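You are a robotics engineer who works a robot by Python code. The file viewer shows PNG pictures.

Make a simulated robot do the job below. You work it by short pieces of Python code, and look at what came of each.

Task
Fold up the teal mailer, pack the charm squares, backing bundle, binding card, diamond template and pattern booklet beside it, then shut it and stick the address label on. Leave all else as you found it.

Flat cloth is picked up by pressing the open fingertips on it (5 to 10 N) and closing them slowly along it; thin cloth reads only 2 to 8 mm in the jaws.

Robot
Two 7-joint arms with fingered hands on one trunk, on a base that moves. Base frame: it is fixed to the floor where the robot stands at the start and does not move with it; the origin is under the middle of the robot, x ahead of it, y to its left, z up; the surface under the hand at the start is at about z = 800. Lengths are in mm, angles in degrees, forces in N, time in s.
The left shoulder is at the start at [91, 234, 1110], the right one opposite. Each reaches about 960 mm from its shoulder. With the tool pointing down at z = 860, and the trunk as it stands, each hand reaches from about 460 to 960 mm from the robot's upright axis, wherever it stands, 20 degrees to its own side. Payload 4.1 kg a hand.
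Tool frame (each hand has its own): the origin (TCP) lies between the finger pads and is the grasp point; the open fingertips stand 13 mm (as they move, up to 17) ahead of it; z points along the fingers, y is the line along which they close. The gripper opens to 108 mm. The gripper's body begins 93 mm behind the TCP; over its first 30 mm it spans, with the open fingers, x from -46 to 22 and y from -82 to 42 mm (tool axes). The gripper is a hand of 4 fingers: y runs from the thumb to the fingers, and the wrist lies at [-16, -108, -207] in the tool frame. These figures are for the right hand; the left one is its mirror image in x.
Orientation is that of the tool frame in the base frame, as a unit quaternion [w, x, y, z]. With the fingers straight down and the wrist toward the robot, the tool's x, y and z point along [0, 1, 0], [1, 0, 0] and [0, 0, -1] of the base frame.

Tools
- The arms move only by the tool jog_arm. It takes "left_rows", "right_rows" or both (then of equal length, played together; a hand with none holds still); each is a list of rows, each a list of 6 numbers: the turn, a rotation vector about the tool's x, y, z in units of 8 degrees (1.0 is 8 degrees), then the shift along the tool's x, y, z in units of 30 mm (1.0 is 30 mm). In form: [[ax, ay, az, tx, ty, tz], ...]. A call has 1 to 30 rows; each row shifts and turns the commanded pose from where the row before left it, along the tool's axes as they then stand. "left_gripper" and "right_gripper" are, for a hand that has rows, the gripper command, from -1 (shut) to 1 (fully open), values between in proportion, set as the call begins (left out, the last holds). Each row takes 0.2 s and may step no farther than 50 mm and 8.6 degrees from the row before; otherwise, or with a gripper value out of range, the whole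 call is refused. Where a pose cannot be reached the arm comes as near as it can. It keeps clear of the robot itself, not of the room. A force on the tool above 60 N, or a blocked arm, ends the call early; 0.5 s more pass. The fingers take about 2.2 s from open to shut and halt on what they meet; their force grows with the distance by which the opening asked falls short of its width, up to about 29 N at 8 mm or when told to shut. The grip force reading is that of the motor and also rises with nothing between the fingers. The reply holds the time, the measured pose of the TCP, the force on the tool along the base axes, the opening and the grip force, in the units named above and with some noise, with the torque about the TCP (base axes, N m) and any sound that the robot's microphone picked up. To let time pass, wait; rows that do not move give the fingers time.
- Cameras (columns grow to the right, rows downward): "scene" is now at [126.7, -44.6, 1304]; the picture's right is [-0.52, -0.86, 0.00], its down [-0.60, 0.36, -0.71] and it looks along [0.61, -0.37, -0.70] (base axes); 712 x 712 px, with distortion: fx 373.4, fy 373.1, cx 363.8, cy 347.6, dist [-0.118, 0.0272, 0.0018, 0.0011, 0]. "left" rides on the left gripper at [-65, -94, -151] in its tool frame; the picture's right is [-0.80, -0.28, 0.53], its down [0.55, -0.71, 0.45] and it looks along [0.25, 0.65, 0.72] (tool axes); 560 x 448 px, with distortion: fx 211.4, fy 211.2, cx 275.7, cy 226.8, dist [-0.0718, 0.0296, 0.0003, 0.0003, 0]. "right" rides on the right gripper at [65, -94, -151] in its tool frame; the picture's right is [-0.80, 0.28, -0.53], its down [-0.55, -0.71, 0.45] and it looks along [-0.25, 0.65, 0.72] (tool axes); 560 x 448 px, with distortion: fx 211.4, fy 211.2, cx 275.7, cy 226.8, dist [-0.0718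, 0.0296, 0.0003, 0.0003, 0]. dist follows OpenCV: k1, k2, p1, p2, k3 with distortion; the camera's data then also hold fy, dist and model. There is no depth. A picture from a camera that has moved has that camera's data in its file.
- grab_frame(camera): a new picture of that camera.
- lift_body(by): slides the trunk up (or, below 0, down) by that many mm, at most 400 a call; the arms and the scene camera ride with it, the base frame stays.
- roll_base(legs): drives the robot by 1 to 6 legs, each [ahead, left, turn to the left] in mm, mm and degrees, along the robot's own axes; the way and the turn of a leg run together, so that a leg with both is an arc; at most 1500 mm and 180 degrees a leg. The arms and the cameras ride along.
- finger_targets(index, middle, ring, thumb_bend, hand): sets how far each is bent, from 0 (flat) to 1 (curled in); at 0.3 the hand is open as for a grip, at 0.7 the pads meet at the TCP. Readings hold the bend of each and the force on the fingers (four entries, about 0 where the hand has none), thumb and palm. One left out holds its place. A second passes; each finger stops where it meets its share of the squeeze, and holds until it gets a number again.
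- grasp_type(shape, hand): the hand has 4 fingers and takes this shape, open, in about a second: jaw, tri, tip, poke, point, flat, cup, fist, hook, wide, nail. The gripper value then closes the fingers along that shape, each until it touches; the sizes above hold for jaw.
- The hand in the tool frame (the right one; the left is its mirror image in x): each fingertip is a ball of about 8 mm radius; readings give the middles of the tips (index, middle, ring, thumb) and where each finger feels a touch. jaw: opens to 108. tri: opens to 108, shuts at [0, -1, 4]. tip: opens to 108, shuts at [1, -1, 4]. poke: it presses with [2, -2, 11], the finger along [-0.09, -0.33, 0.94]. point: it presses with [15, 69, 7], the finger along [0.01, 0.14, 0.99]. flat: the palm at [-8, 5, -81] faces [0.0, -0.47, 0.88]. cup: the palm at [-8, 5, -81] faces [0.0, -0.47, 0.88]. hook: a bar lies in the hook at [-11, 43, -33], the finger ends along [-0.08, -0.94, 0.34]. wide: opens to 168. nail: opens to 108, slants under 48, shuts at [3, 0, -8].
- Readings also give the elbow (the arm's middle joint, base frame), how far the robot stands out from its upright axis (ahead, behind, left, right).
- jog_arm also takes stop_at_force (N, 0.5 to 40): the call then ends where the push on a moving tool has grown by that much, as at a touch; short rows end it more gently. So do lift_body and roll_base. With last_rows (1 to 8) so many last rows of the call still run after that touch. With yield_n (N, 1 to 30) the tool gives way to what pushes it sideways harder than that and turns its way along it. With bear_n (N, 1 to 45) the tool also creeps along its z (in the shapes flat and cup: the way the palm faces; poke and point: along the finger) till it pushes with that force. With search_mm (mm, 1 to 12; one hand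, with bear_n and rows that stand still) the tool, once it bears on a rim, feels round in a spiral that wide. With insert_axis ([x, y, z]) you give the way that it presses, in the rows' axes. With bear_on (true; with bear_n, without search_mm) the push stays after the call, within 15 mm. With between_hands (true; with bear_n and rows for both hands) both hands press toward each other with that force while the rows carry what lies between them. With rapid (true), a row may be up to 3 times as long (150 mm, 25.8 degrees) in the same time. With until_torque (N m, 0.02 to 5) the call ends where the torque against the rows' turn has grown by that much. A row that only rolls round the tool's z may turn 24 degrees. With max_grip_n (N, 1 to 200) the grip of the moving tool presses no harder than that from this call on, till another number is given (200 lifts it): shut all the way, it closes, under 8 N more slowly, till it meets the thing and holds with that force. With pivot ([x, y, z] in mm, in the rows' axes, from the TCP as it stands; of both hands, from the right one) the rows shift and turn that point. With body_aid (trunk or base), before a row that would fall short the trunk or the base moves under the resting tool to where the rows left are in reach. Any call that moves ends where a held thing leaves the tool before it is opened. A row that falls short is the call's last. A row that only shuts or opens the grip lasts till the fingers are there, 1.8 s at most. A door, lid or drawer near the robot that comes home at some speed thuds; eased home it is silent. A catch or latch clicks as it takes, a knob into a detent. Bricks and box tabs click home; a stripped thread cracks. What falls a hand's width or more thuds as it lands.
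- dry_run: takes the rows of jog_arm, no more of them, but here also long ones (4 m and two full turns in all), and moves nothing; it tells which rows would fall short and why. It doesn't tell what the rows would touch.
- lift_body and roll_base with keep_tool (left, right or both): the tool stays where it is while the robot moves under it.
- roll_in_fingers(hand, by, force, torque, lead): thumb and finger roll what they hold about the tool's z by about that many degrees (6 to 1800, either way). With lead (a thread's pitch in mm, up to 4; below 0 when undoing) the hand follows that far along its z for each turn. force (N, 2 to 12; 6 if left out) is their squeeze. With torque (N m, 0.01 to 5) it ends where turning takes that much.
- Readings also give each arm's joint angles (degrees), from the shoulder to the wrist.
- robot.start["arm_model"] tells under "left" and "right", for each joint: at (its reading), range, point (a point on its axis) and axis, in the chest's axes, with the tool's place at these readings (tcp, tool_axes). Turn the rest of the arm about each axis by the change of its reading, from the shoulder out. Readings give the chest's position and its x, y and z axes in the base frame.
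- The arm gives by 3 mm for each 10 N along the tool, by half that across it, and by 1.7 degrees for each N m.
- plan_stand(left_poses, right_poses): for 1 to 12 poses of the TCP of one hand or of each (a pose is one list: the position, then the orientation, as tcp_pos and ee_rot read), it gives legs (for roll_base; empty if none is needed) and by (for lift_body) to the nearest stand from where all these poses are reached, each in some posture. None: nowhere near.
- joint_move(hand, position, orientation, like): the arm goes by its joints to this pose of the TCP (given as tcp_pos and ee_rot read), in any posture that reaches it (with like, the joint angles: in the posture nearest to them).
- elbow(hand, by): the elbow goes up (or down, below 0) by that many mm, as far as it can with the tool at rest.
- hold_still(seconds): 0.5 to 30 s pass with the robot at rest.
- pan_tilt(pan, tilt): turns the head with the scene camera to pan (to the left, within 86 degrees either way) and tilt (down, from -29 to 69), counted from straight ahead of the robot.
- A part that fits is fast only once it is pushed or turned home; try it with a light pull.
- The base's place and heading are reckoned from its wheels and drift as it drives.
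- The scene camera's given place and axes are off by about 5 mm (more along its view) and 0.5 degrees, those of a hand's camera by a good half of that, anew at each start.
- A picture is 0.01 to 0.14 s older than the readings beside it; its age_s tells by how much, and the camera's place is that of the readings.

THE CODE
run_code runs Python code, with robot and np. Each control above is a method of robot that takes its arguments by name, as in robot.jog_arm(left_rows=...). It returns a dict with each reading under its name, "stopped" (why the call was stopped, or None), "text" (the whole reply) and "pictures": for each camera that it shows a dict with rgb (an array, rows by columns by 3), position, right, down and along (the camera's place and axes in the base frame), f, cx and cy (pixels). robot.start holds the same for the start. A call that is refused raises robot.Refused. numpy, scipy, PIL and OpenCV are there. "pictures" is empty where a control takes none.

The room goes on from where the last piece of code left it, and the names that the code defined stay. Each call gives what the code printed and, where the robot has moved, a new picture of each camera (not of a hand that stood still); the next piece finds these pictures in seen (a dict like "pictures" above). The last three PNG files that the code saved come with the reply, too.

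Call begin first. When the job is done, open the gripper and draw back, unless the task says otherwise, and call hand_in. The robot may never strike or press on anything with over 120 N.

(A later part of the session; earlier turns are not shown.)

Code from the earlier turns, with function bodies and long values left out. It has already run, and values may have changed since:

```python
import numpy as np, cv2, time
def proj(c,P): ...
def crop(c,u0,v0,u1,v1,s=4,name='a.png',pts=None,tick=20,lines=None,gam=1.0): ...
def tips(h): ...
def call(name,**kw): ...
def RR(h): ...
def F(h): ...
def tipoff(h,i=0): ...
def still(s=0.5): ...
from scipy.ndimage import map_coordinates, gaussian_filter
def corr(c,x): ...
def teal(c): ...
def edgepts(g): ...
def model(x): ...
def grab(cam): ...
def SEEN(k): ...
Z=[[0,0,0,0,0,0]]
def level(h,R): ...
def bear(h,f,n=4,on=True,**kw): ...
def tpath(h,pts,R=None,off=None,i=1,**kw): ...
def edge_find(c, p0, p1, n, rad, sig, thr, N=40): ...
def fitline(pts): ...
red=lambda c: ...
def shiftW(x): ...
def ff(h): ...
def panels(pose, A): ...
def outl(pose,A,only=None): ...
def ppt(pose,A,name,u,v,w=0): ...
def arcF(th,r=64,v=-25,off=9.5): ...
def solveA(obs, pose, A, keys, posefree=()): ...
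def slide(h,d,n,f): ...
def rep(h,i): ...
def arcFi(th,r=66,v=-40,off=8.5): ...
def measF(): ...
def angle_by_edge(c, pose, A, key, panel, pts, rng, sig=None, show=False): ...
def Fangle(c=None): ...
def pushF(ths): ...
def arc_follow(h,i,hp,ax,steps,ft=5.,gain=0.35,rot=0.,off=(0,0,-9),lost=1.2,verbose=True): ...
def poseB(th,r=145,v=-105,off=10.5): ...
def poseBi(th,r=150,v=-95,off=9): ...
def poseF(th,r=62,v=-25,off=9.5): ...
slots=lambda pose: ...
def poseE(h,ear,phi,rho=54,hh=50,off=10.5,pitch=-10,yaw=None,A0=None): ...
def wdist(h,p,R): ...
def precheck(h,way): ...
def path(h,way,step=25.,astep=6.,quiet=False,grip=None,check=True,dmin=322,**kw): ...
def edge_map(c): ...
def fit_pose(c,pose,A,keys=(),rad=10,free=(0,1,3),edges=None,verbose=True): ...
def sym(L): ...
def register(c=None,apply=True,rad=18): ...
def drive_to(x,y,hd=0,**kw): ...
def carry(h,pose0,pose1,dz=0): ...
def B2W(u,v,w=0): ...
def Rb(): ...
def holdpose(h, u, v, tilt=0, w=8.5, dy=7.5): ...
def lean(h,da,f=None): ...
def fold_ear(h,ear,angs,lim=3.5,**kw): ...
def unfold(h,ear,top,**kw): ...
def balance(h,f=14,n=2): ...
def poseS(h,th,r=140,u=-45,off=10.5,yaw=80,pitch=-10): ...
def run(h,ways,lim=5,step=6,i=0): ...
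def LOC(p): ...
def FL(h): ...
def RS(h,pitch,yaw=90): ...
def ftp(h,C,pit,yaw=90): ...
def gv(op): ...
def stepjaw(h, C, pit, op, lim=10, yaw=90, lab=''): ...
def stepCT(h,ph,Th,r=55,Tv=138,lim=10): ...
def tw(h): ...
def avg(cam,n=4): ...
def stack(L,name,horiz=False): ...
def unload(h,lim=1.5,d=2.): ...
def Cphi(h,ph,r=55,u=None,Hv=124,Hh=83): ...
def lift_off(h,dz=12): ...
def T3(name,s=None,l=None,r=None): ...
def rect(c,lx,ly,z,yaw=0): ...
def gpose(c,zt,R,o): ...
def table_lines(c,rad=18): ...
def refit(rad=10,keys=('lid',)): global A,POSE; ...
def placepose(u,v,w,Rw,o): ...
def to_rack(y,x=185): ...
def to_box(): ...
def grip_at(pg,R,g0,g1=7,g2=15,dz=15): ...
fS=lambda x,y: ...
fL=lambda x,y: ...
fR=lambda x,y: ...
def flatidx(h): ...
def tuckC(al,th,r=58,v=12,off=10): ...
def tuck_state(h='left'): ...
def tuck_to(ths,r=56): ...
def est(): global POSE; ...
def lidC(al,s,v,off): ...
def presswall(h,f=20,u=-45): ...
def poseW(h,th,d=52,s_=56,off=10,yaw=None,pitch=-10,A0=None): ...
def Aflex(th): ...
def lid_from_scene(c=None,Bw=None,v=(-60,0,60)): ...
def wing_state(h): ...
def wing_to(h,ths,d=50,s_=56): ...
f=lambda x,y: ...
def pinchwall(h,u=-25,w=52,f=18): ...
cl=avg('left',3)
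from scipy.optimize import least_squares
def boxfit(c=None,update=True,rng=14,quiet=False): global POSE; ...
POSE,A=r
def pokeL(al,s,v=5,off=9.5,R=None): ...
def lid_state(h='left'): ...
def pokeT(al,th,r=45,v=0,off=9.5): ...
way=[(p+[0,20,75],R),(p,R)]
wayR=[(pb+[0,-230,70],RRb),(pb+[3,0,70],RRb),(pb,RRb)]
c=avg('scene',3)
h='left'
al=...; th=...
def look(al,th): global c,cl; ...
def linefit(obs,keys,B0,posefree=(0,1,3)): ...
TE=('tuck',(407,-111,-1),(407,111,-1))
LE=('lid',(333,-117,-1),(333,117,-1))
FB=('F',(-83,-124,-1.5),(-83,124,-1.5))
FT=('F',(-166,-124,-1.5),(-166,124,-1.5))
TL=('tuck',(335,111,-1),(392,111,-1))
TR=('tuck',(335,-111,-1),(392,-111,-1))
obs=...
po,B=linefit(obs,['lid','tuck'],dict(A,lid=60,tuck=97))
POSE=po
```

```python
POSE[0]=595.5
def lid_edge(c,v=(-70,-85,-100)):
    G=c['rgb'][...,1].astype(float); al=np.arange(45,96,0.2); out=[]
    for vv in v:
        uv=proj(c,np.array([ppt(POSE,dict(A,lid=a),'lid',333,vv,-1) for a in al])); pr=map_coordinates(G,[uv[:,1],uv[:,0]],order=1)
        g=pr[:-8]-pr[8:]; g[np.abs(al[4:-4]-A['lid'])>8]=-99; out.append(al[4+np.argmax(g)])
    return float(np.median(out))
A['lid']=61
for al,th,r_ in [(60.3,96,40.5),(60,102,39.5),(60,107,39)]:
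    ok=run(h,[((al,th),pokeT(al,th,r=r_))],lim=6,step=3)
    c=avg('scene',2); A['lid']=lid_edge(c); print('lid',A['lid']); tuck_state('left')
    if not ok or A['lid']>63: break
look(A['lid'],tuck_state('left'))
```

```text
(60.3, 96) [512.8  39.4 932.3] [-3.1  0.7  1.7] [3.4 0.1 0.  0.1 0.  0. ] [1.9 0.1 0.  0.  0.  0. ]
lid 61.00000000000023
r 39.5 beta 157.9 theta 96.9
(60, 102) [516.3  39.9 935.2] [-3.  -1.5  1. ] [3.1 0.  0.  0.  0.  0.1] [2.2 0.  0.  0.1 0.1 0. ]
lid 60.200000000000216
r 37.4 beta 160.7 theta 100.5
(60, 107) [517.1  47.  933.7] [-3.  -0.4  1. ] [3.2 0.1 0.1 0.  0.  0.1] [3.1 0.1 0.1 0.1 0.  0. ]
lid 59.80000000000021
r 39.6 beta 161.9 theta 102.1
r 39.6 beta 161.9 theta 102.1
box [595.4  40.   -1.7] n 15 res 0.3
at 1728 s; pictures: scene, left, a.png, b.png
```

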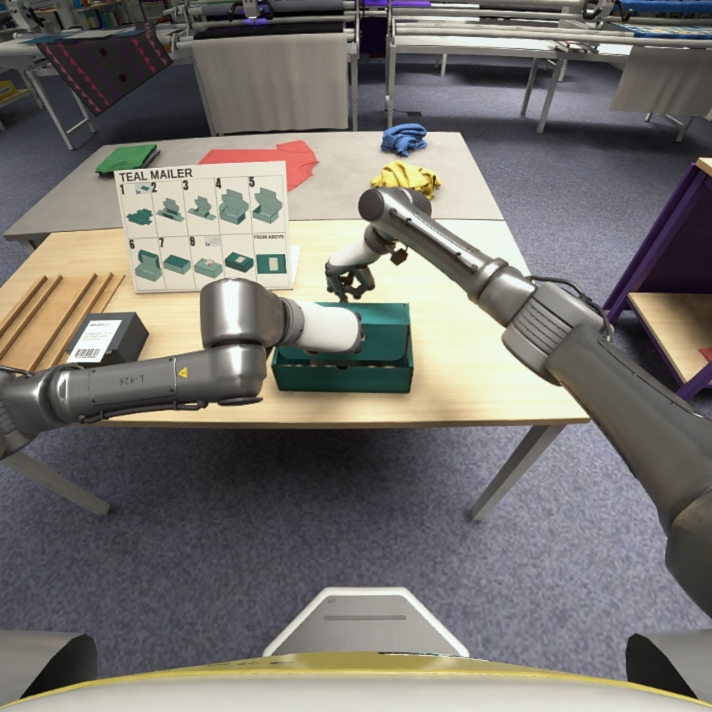

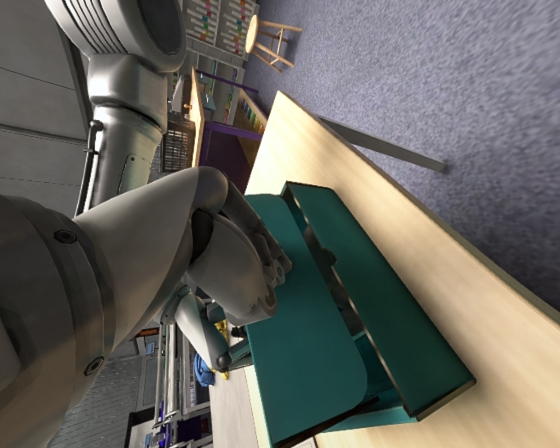

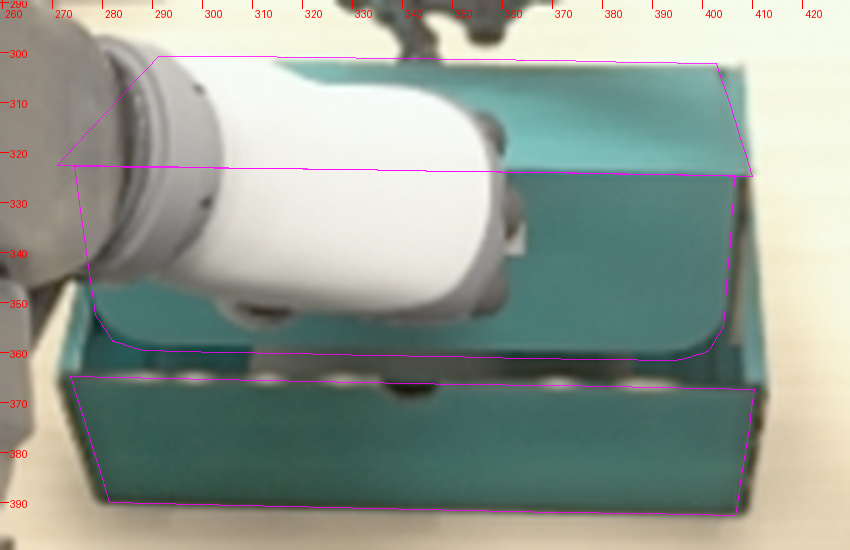

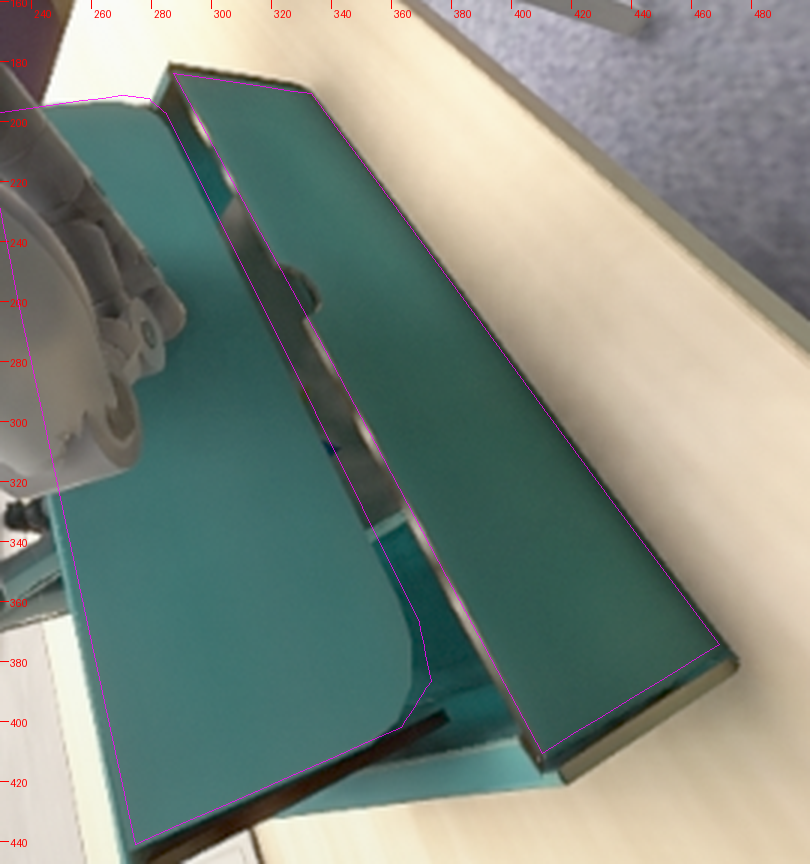

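```python
for al,th,r_ in [(61.5,110,39),(63.5,110,39),(65.5,110,39)]:
    ok=run(h,[((al,th),pokeT(al,th,r=r_))],lim=6,step=3)
    c=avg('scene',2); A['lid']=lid_edge(c); print('lid',A['lid']); tuck_state('left')
    if not ok: break
look(A['lid'],tuck_state('left'))
crop(cl,230,160,500,448,s=3,name='c.png',gam=0.6,tick=20)
```

```text
(61.5, 110) [520.2  43.7 926.3] [-4.   0.9  1.3] [3.9 0.  0.1 0.1 0.1 0.1] [3.4 0.  0.  0.  0.  0. ]
lid 61.00000000000023
r 41.3 beta 170.1 theta 109.1
(63.5, 110) [521.   34.5 918.4] [-3.5  1.   2. ] [3.6 0.  0.  0.  0.  0.1] [3.2 0.  0.  0.  0.  0.1]
lid 60.60000000000022
r 49.7 beta 172.5 theta 111.9
(65.5, 110) [517.6  44.4 919. ] [-2.  -1.1 -0.5] [2.4 0.  0.  0.  0.  0. ] [1.9 0.  0.  0.  0.  0.1]
lid 59.80000000000021
r 52.8 beta 167.4 theta 107.6
r 52.8 beta 167.4 theta 107.6
box [595.2  39.   -1.1] n 14 res 0.6
at 1731 s; pictures: scene, left, a.png, b.png, c.png
```

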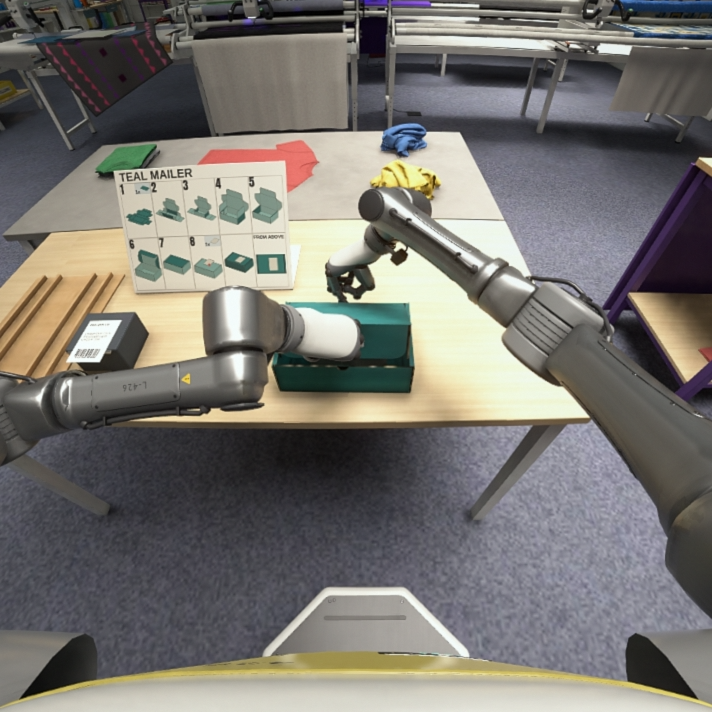

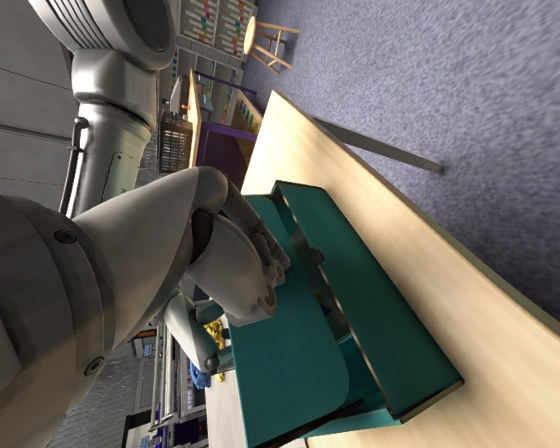

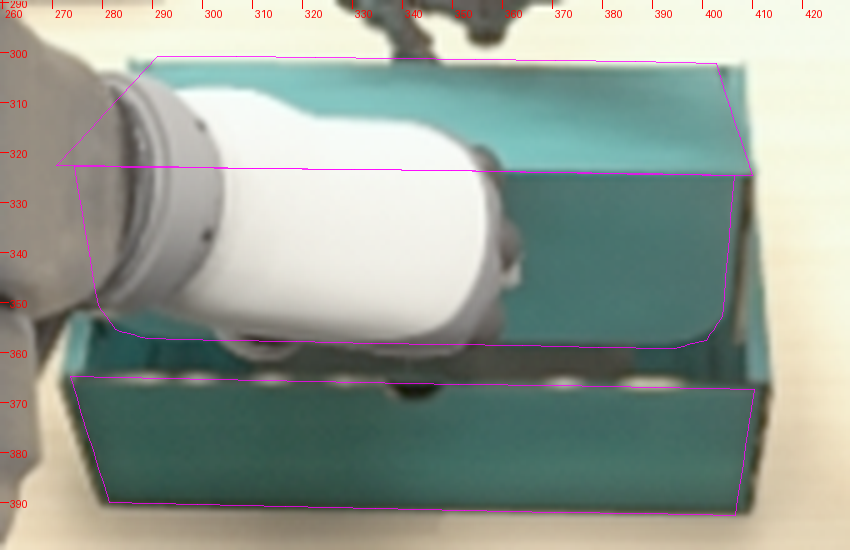

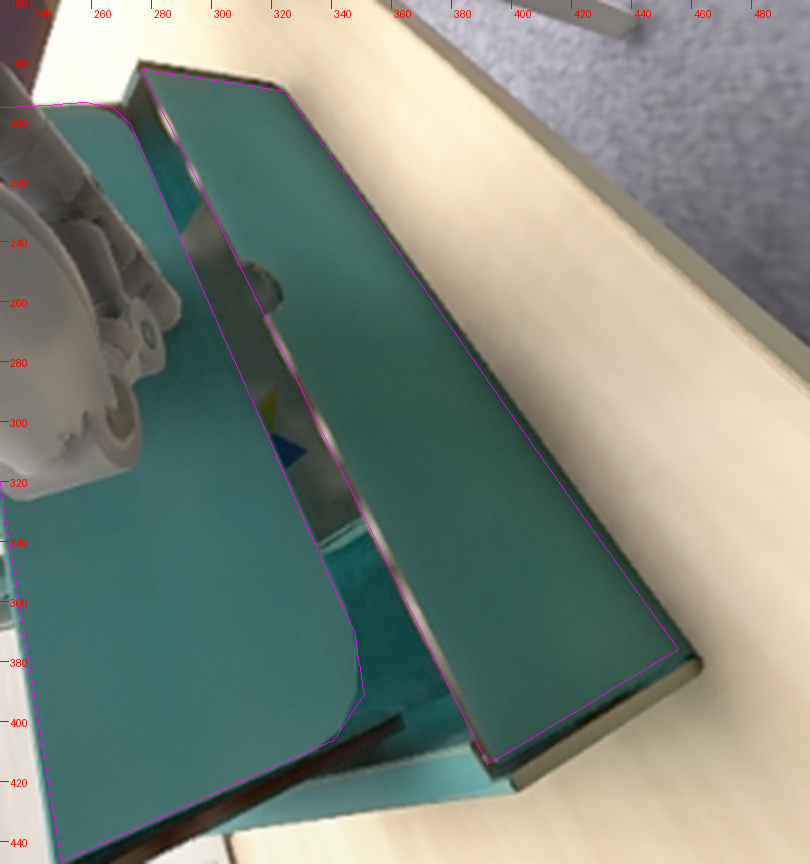

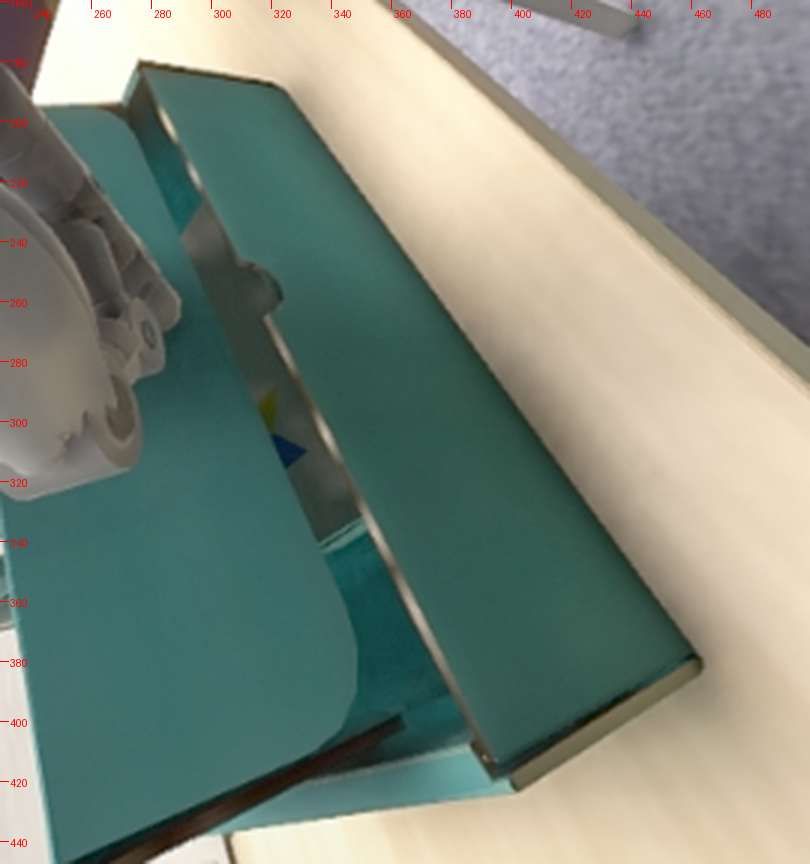

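```python
def jog(h,d,n,z=2,**kw):
    rows=[[0,0,0]+list(RR(h).T@np.array(d,float)/n/30)]*n+Z*z
    r=call('jog_arm',**{h+'_rows':rows},**kw)
    if r['stopped']: print('STOP',r['stopped'])
    return r
jog('left',[-1.2,0,-10],5); print(tips('left')[0],F('left'),ff('left'),ff('right'),tw('left'))
c=avg('scene',2); A['lid']=lid_edge(c); print('lid',A['lid'])
look(A['lid'],tuck_state('left'))
```

```text
[515.4  47.7 908.4] [-2.5  1.1  0.8] [2.1 0.  0.1 0.1 0.  0. ] [2.5 0.  0.  0.  0.  0. ] [[3.2, 0.0, 9.0], None, None, None]
lid 62.200000000000244
r 56.7 beta 169.5 theta 107.3
box [594.9  37.8  -1.4] n 13 res 0.7
at 1733 s; pictures: scene, left, a.png, b.png
```

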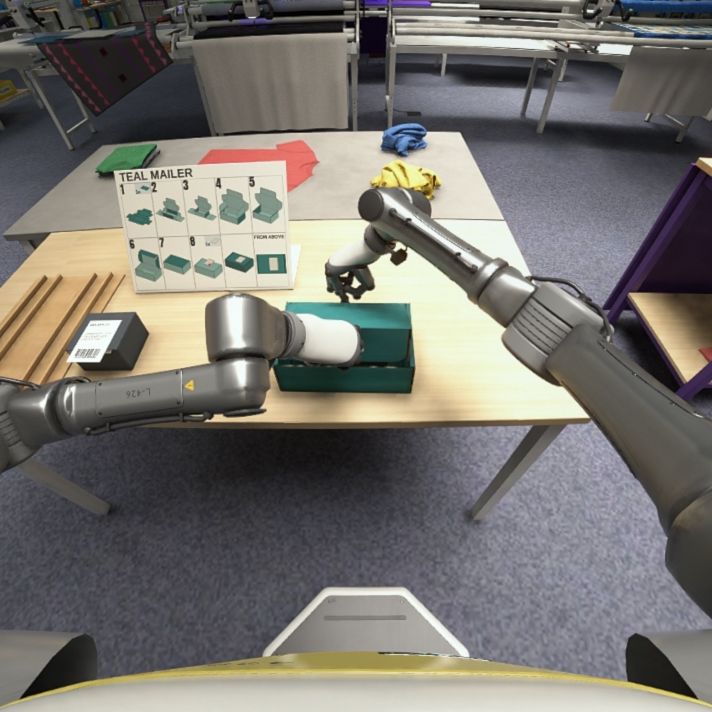

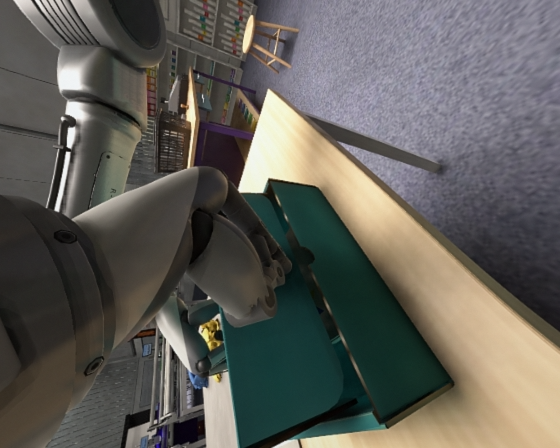

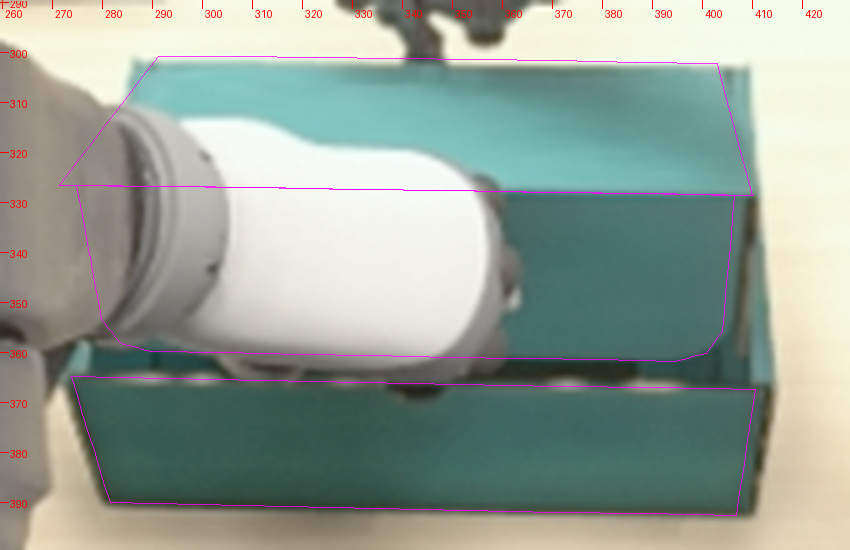

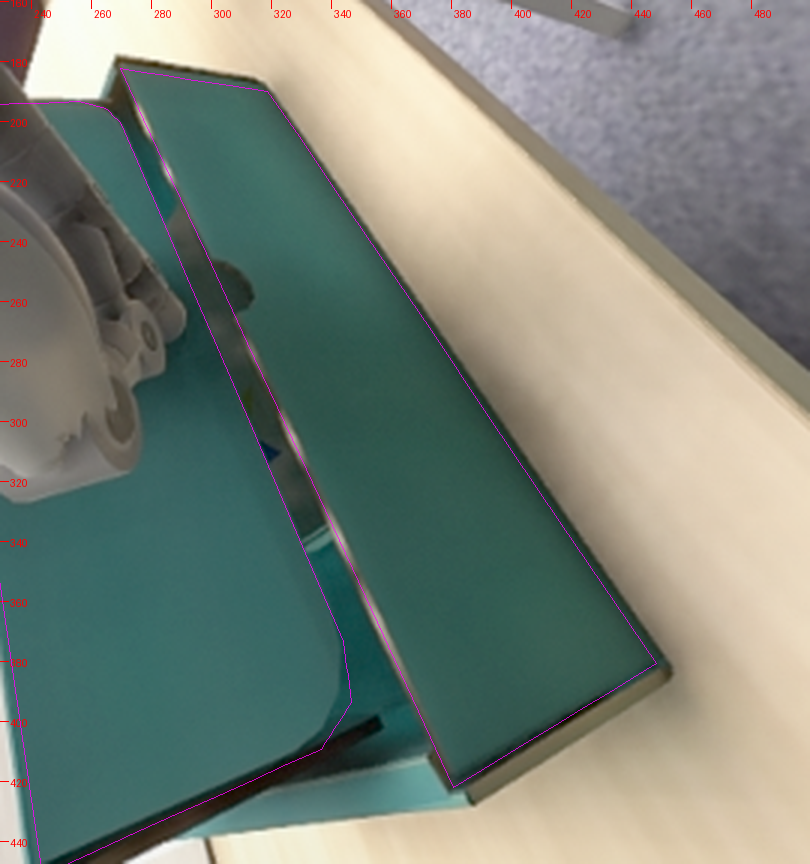

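```python
jog('left',[-2.0,0,-11],5); print(LOC(tips('left')[0]),F('left'),ff('left'),ff('right'),tw('left'))
c=avg('scene',2); A['lid']=lid_edge(c); print('lid',A['lid'])
th=tuck_state('left'); look(A['lid'],th); print(LOC(ppt(POSE,dict(A,tuck=th),'tuck',407,0,-1.5)))
crop(cl,230,160,500,448,s=3,name='c.png',gam=0.6,tick=20)
```

```text
[-80.    1.6  94.3] [-3.  -0.3  0.2] [1.9 0.1 0.8 0.1 0.1 0.1] [1.7 0.  0.1 0.  0.  0. ] [[3.9, 5.0, 11.4], None, [39.3, 26.5, -32.6], None]
lid 65.20000000000029
r 59.7 beta 174.1 theta 108.9
box [595.   37.7  -1.6] n 17 res 2.8
[-74.1   0.   78.3]
at 1734 s; pictures: scene, left, a.png, b.png, c.png
```

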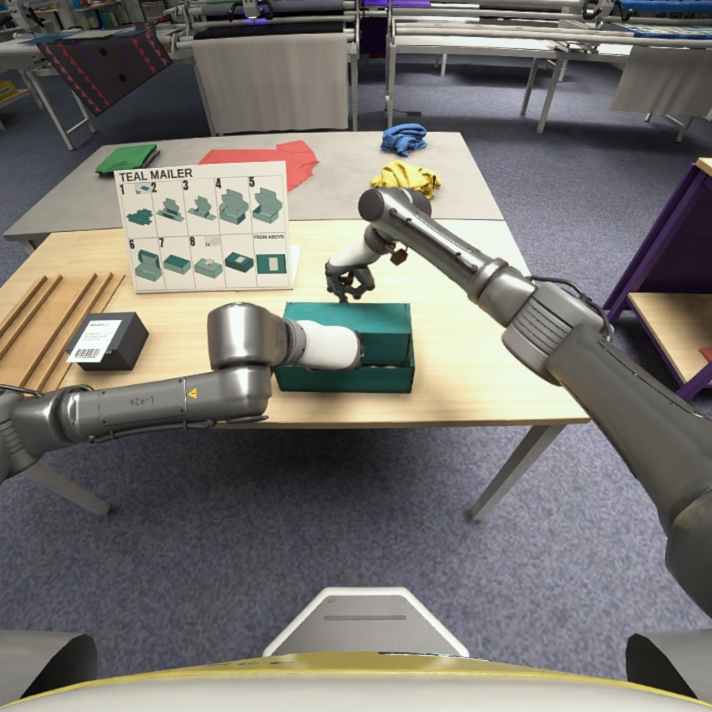

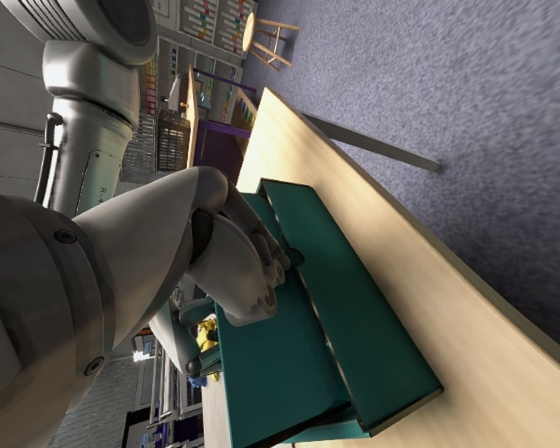

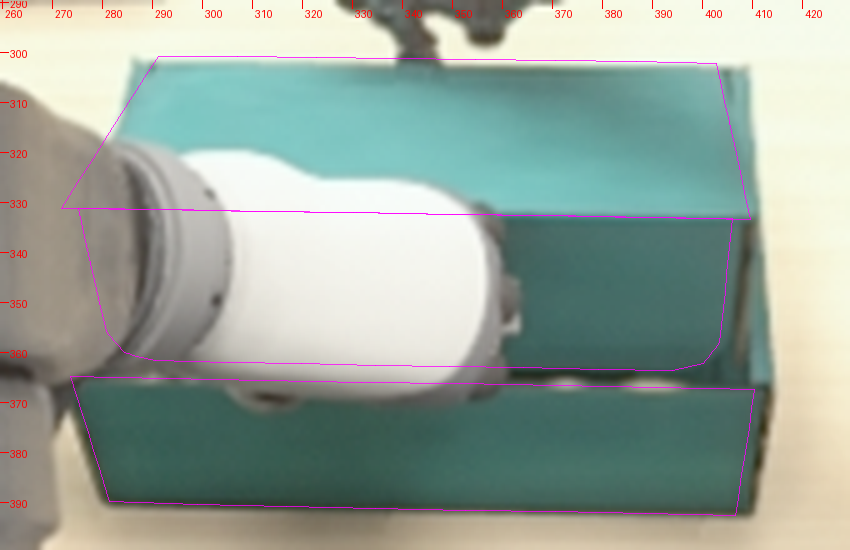

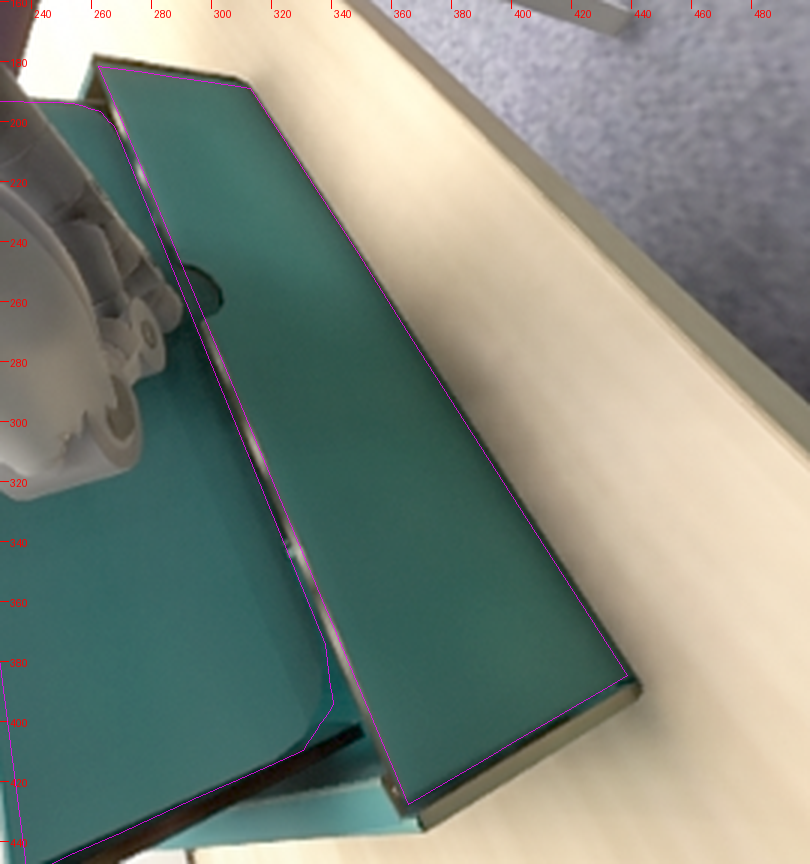

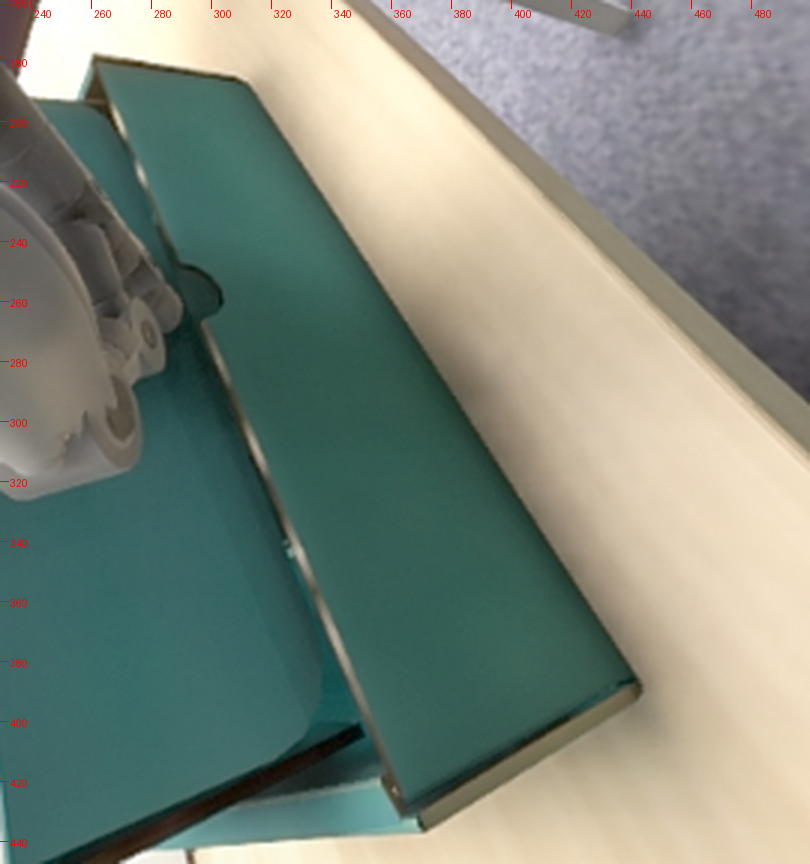

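```python
jog('left',[-6.0,0,-3],4); print(LOC(tips('left')[0]),F('left'),ff('left'),ff('right'),tw('left'))
c=avg('scene',2); A['lid']=lid_edge(c); print('lid',A['lid'])
th=tuck_state('left'); look(A['lid'],th); print(LOC(ppt(POSE,dict(A,tuck=th),'tuck',407,0,-1.5)))
crop(cl,230,160,500,448,s=3,name='c.png',gam=0.6,tick=20)
```

```text
[-87.5   6.   91.8] [-1.1 -0.3  0.6] [1.1 0.1 0.  0.  0.  0. ] [2. 0. 0. 0. 0. 0.] [[3.4, 1.1, 9.6], None, None, None]
lid 65.40000000000029
r 63.8 beta 167.7 theta 102.3
box [594.9  38.   -1.5] n 17 res 4.5
[-82.5   0.   79.3]
at 1736 s; pictures: scene, left, a.png, b.png, c.png
```

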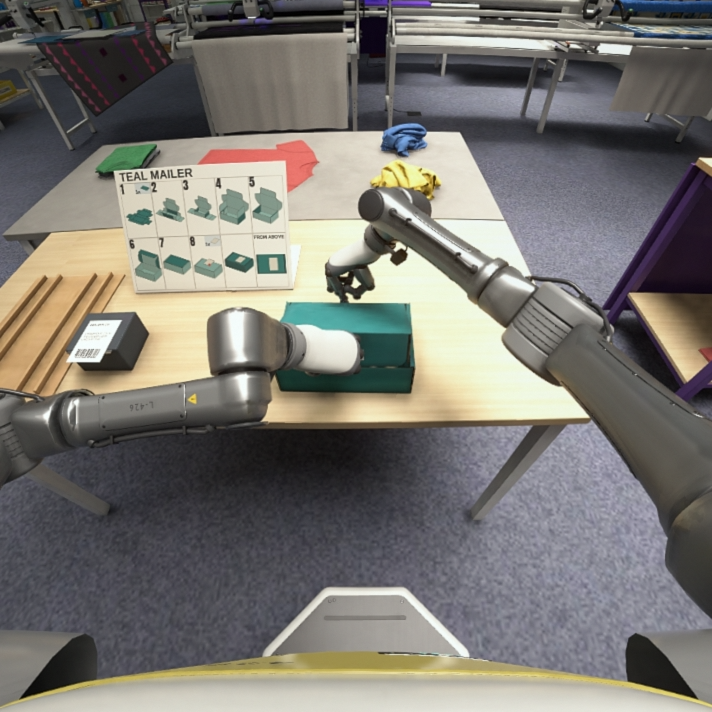

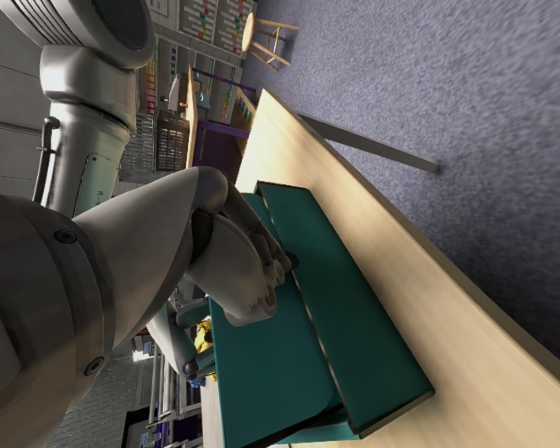

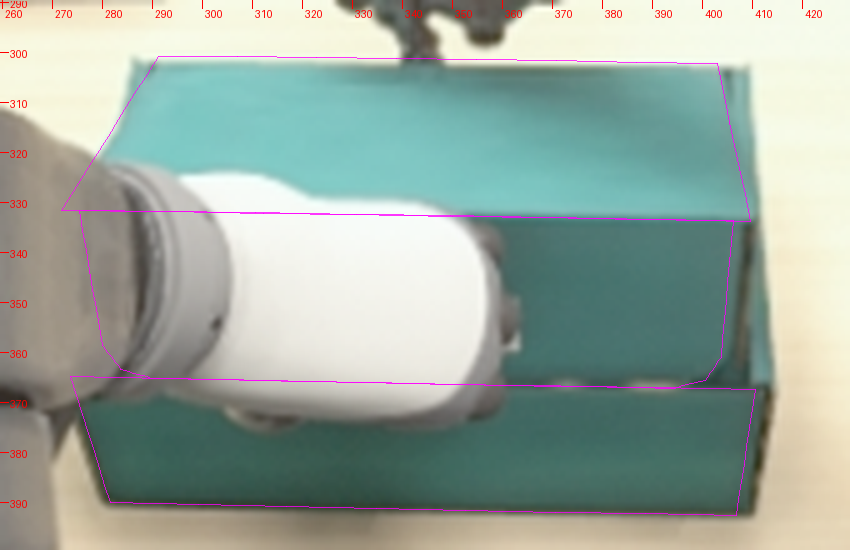

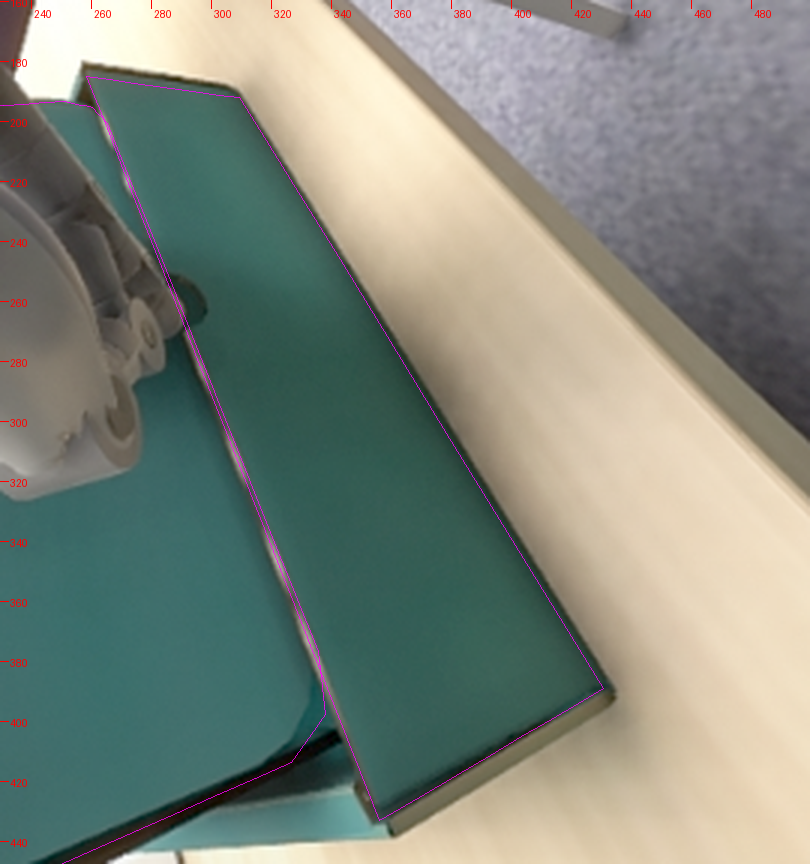

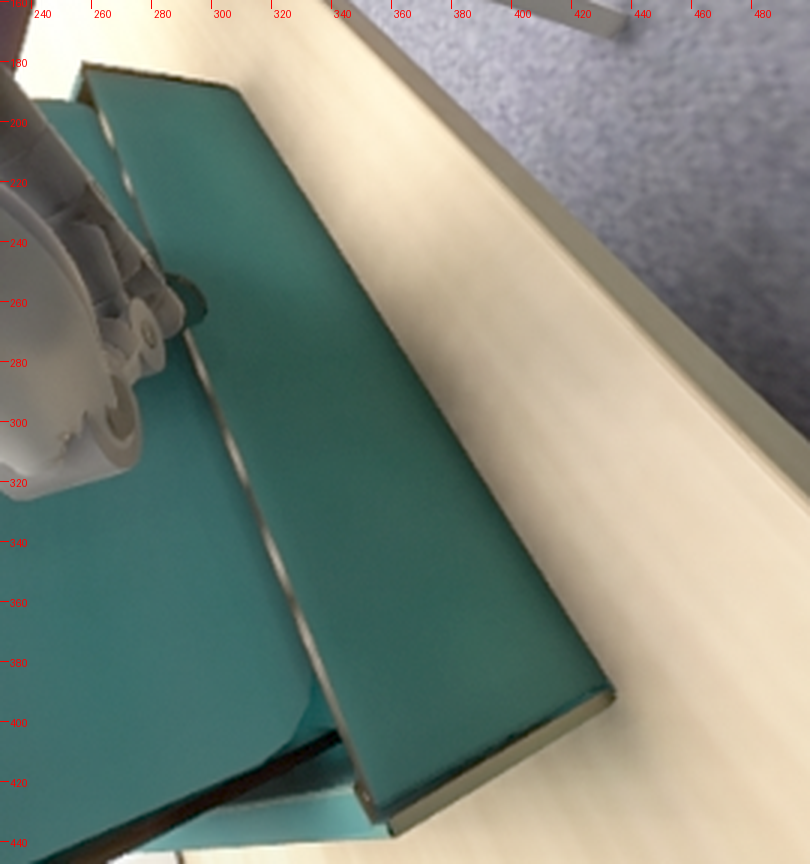

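```python
h='right'
jog(h,[6,0,0],2,z=0); jog(h,[0,0,95],8,z=1)
print(LOC(tips(h)[0]),ff('left'),lid_edge(avg('scene',2)))
RRp=RS('right',0,85)
def pokeR(al,s,v=-5,off=9.5): return lidC(al,s,v,off)-RRp@tipoff('right',0),RRp
r=path(h,[pokeR(65,85,off=35)],step=12,stop_at_force=3)
if not r['stopped']:
  for al in [66,70,74]:
    ok=run(h,[(al,pokeR(al,85))],lim=5,step=4); lid_state(h)
    if not ok: break
c=avg('scene',2); cl=avg('left',2)
crop(c,260,290,430,400,s=5,name='a.png',gam=0.6,tick=10); crop(cl,200,160,470,448,s=3,name='c.png',gam=0.6,tick=20)
```

```text
[ 97.8   0.5 160.3] [1.2 0.1 0.  0.1 0.  0. ] 64.20000000000027
R t=1742.9 p=[618.1  33.  957.4] F=[-0.7 -0.3 -0.7] w=0.0 ff=[0.  0.1 0.1 0.  0.  0.1] J=[ 58  25 -43  92  74 -76 -20] err=[-2.1 -1.5  0.5] 0.3deg
   STOP: stopped in row 7 (right hand): the force on the tool changed by as much as was asked; the commanded pose now lies on the row's line, as far along as the tool got
66 [607.8  37.5 931.2] [ 1.2 -0.1  2.1] [1.5 0.  0.1 0.  0.1 0. ] [1.3 0.  0.  0.1 0.  0. ]
   al 64.2 s 84.7
at 1745 s; pictures: scene, right, a.png, c.png
```

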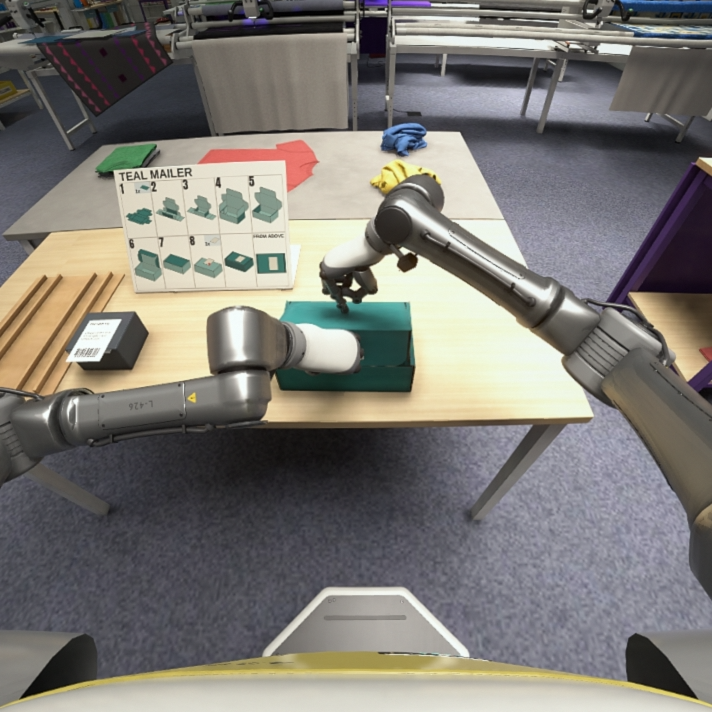

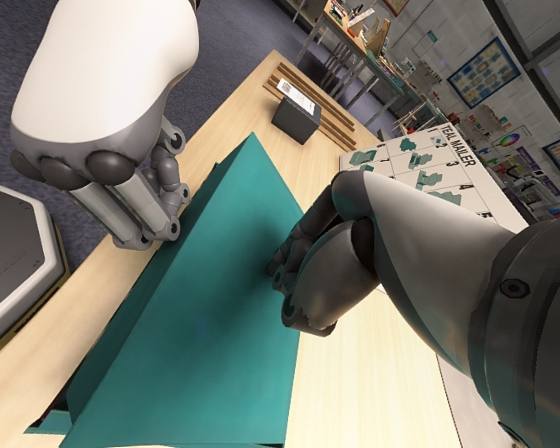

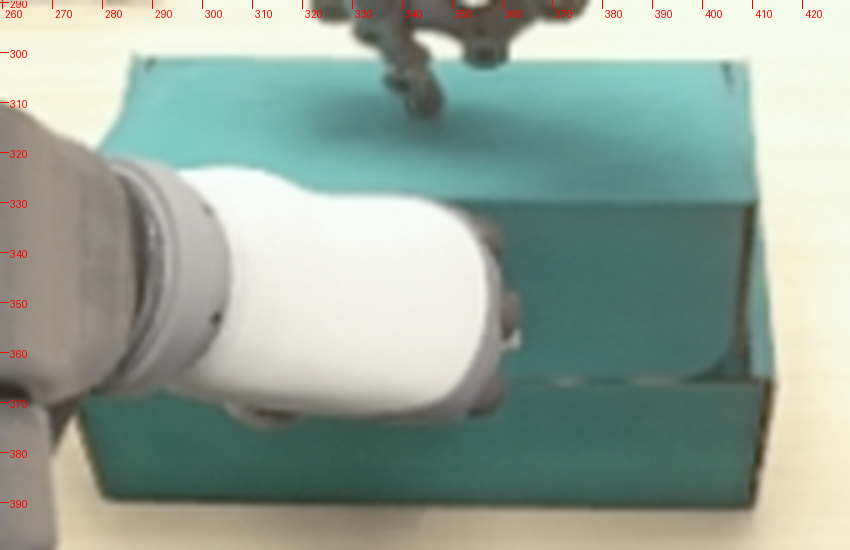

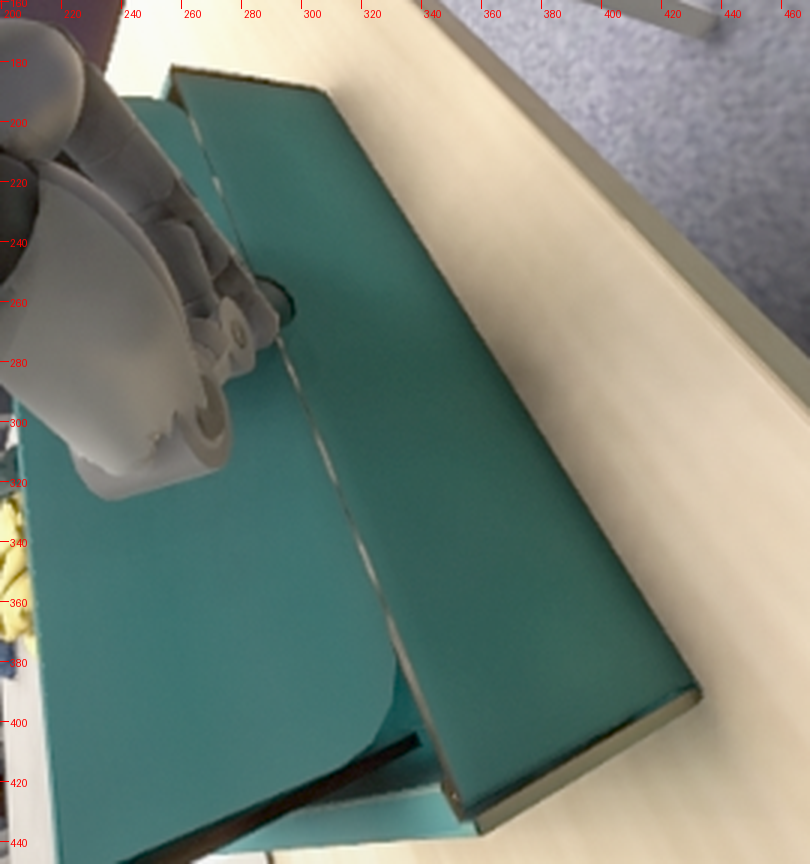

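```python
jog('left',[5.0,0,1],3); print(LOC(tips('left')[0]),F('left'),ff('left'),ff('right'))
c=avg('scene',2); cl=avg('left',2); boxfit(c,update=False); print(lid_edge(c))
crop(c,260,290,430,400,s=5,name='a.png',gam=0.6,tick=10); crop(cl,200,160,470,448,s=3,name='c.png',gam=0.6,tick=20)
```

```text
[-86.4  12.5  97.3] [-1.9 -0.4  0.5] [1.8 0.  0.  0.1 0.  0. ] [1.  0.  0.  0.1 0.1 0. ]
box [596.   36.9  -1.6] n 17 res 3.2
64.00000000000027
at 1747 s; pictures: scene, left, a.png, c.png
```

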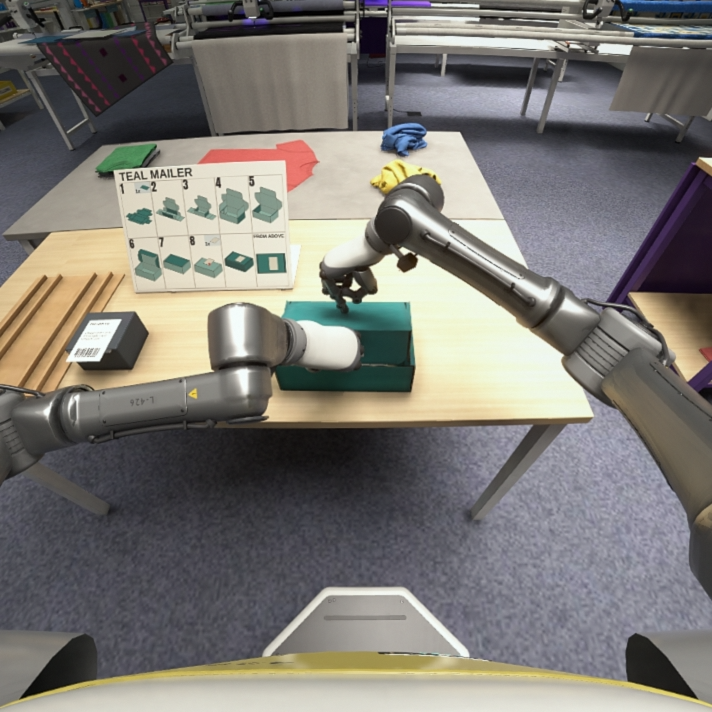

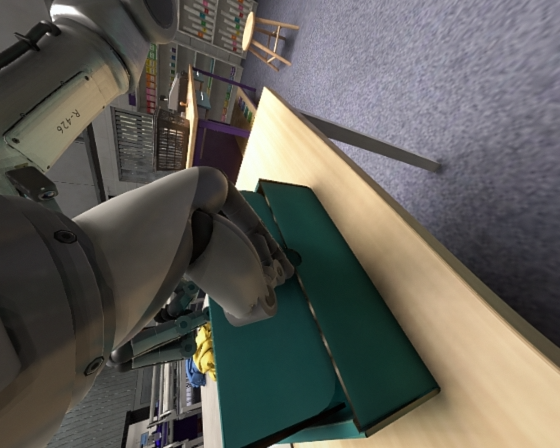

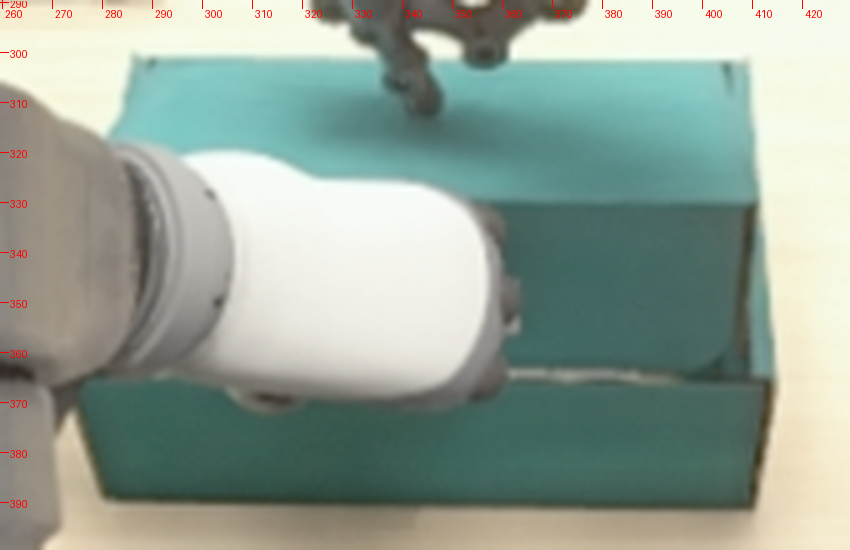

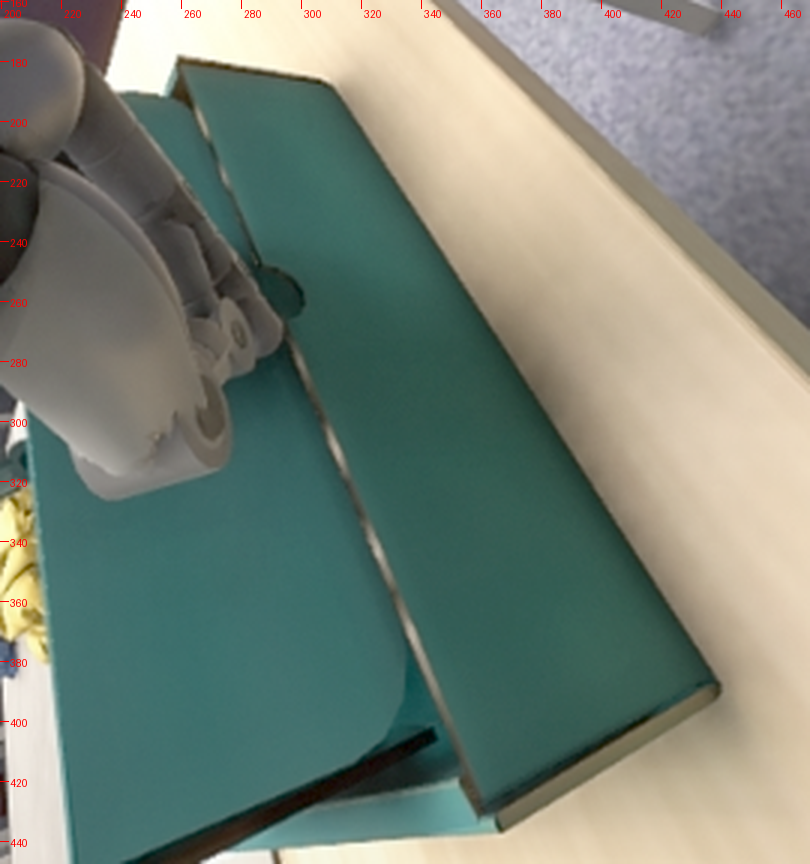

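```python
for k in range(3):
    r=jog('right',[-1.7,0,-3.8],3,stop_at_force=4); lid_state('right'); print(ff('right'),ff('left'))
    if r['stopped']: break
c=avg('scene',2); cl=avg('left',2); A['lid']=69; print(lid_edge(c))
crop(c,260,290,430,400,s=5,name='a.png',gam=0.6,tick=10); crop(cl,200,160,470,448,s=3,name='c.png',gam=0.6,tick=20)
```

```text
al 65.9 s 85.8
[2.7 0.  0.1 0.  0.  0.1] [1.3 0.  1.  0.1 0.  0. ]
   STOP: stopped in row 4 (right hand): the force on the tool changed by as much as was asked; the commanded pose now lies on the row's line, as far along as the tool got
STOP stopped in row 4 (right hand): the force on the tool changed by as much as was asked; the commanded pose now lies on the row's line, as far along as the tool got
   al 67.6 s 85.7
[0.6 0.  0.  0.  0.1 0. ] [2.  0.  0.2 0.  0.1 0.1]
67.80000000000032
at 1749 s; pictures: scene, right, a.png, c.png
```

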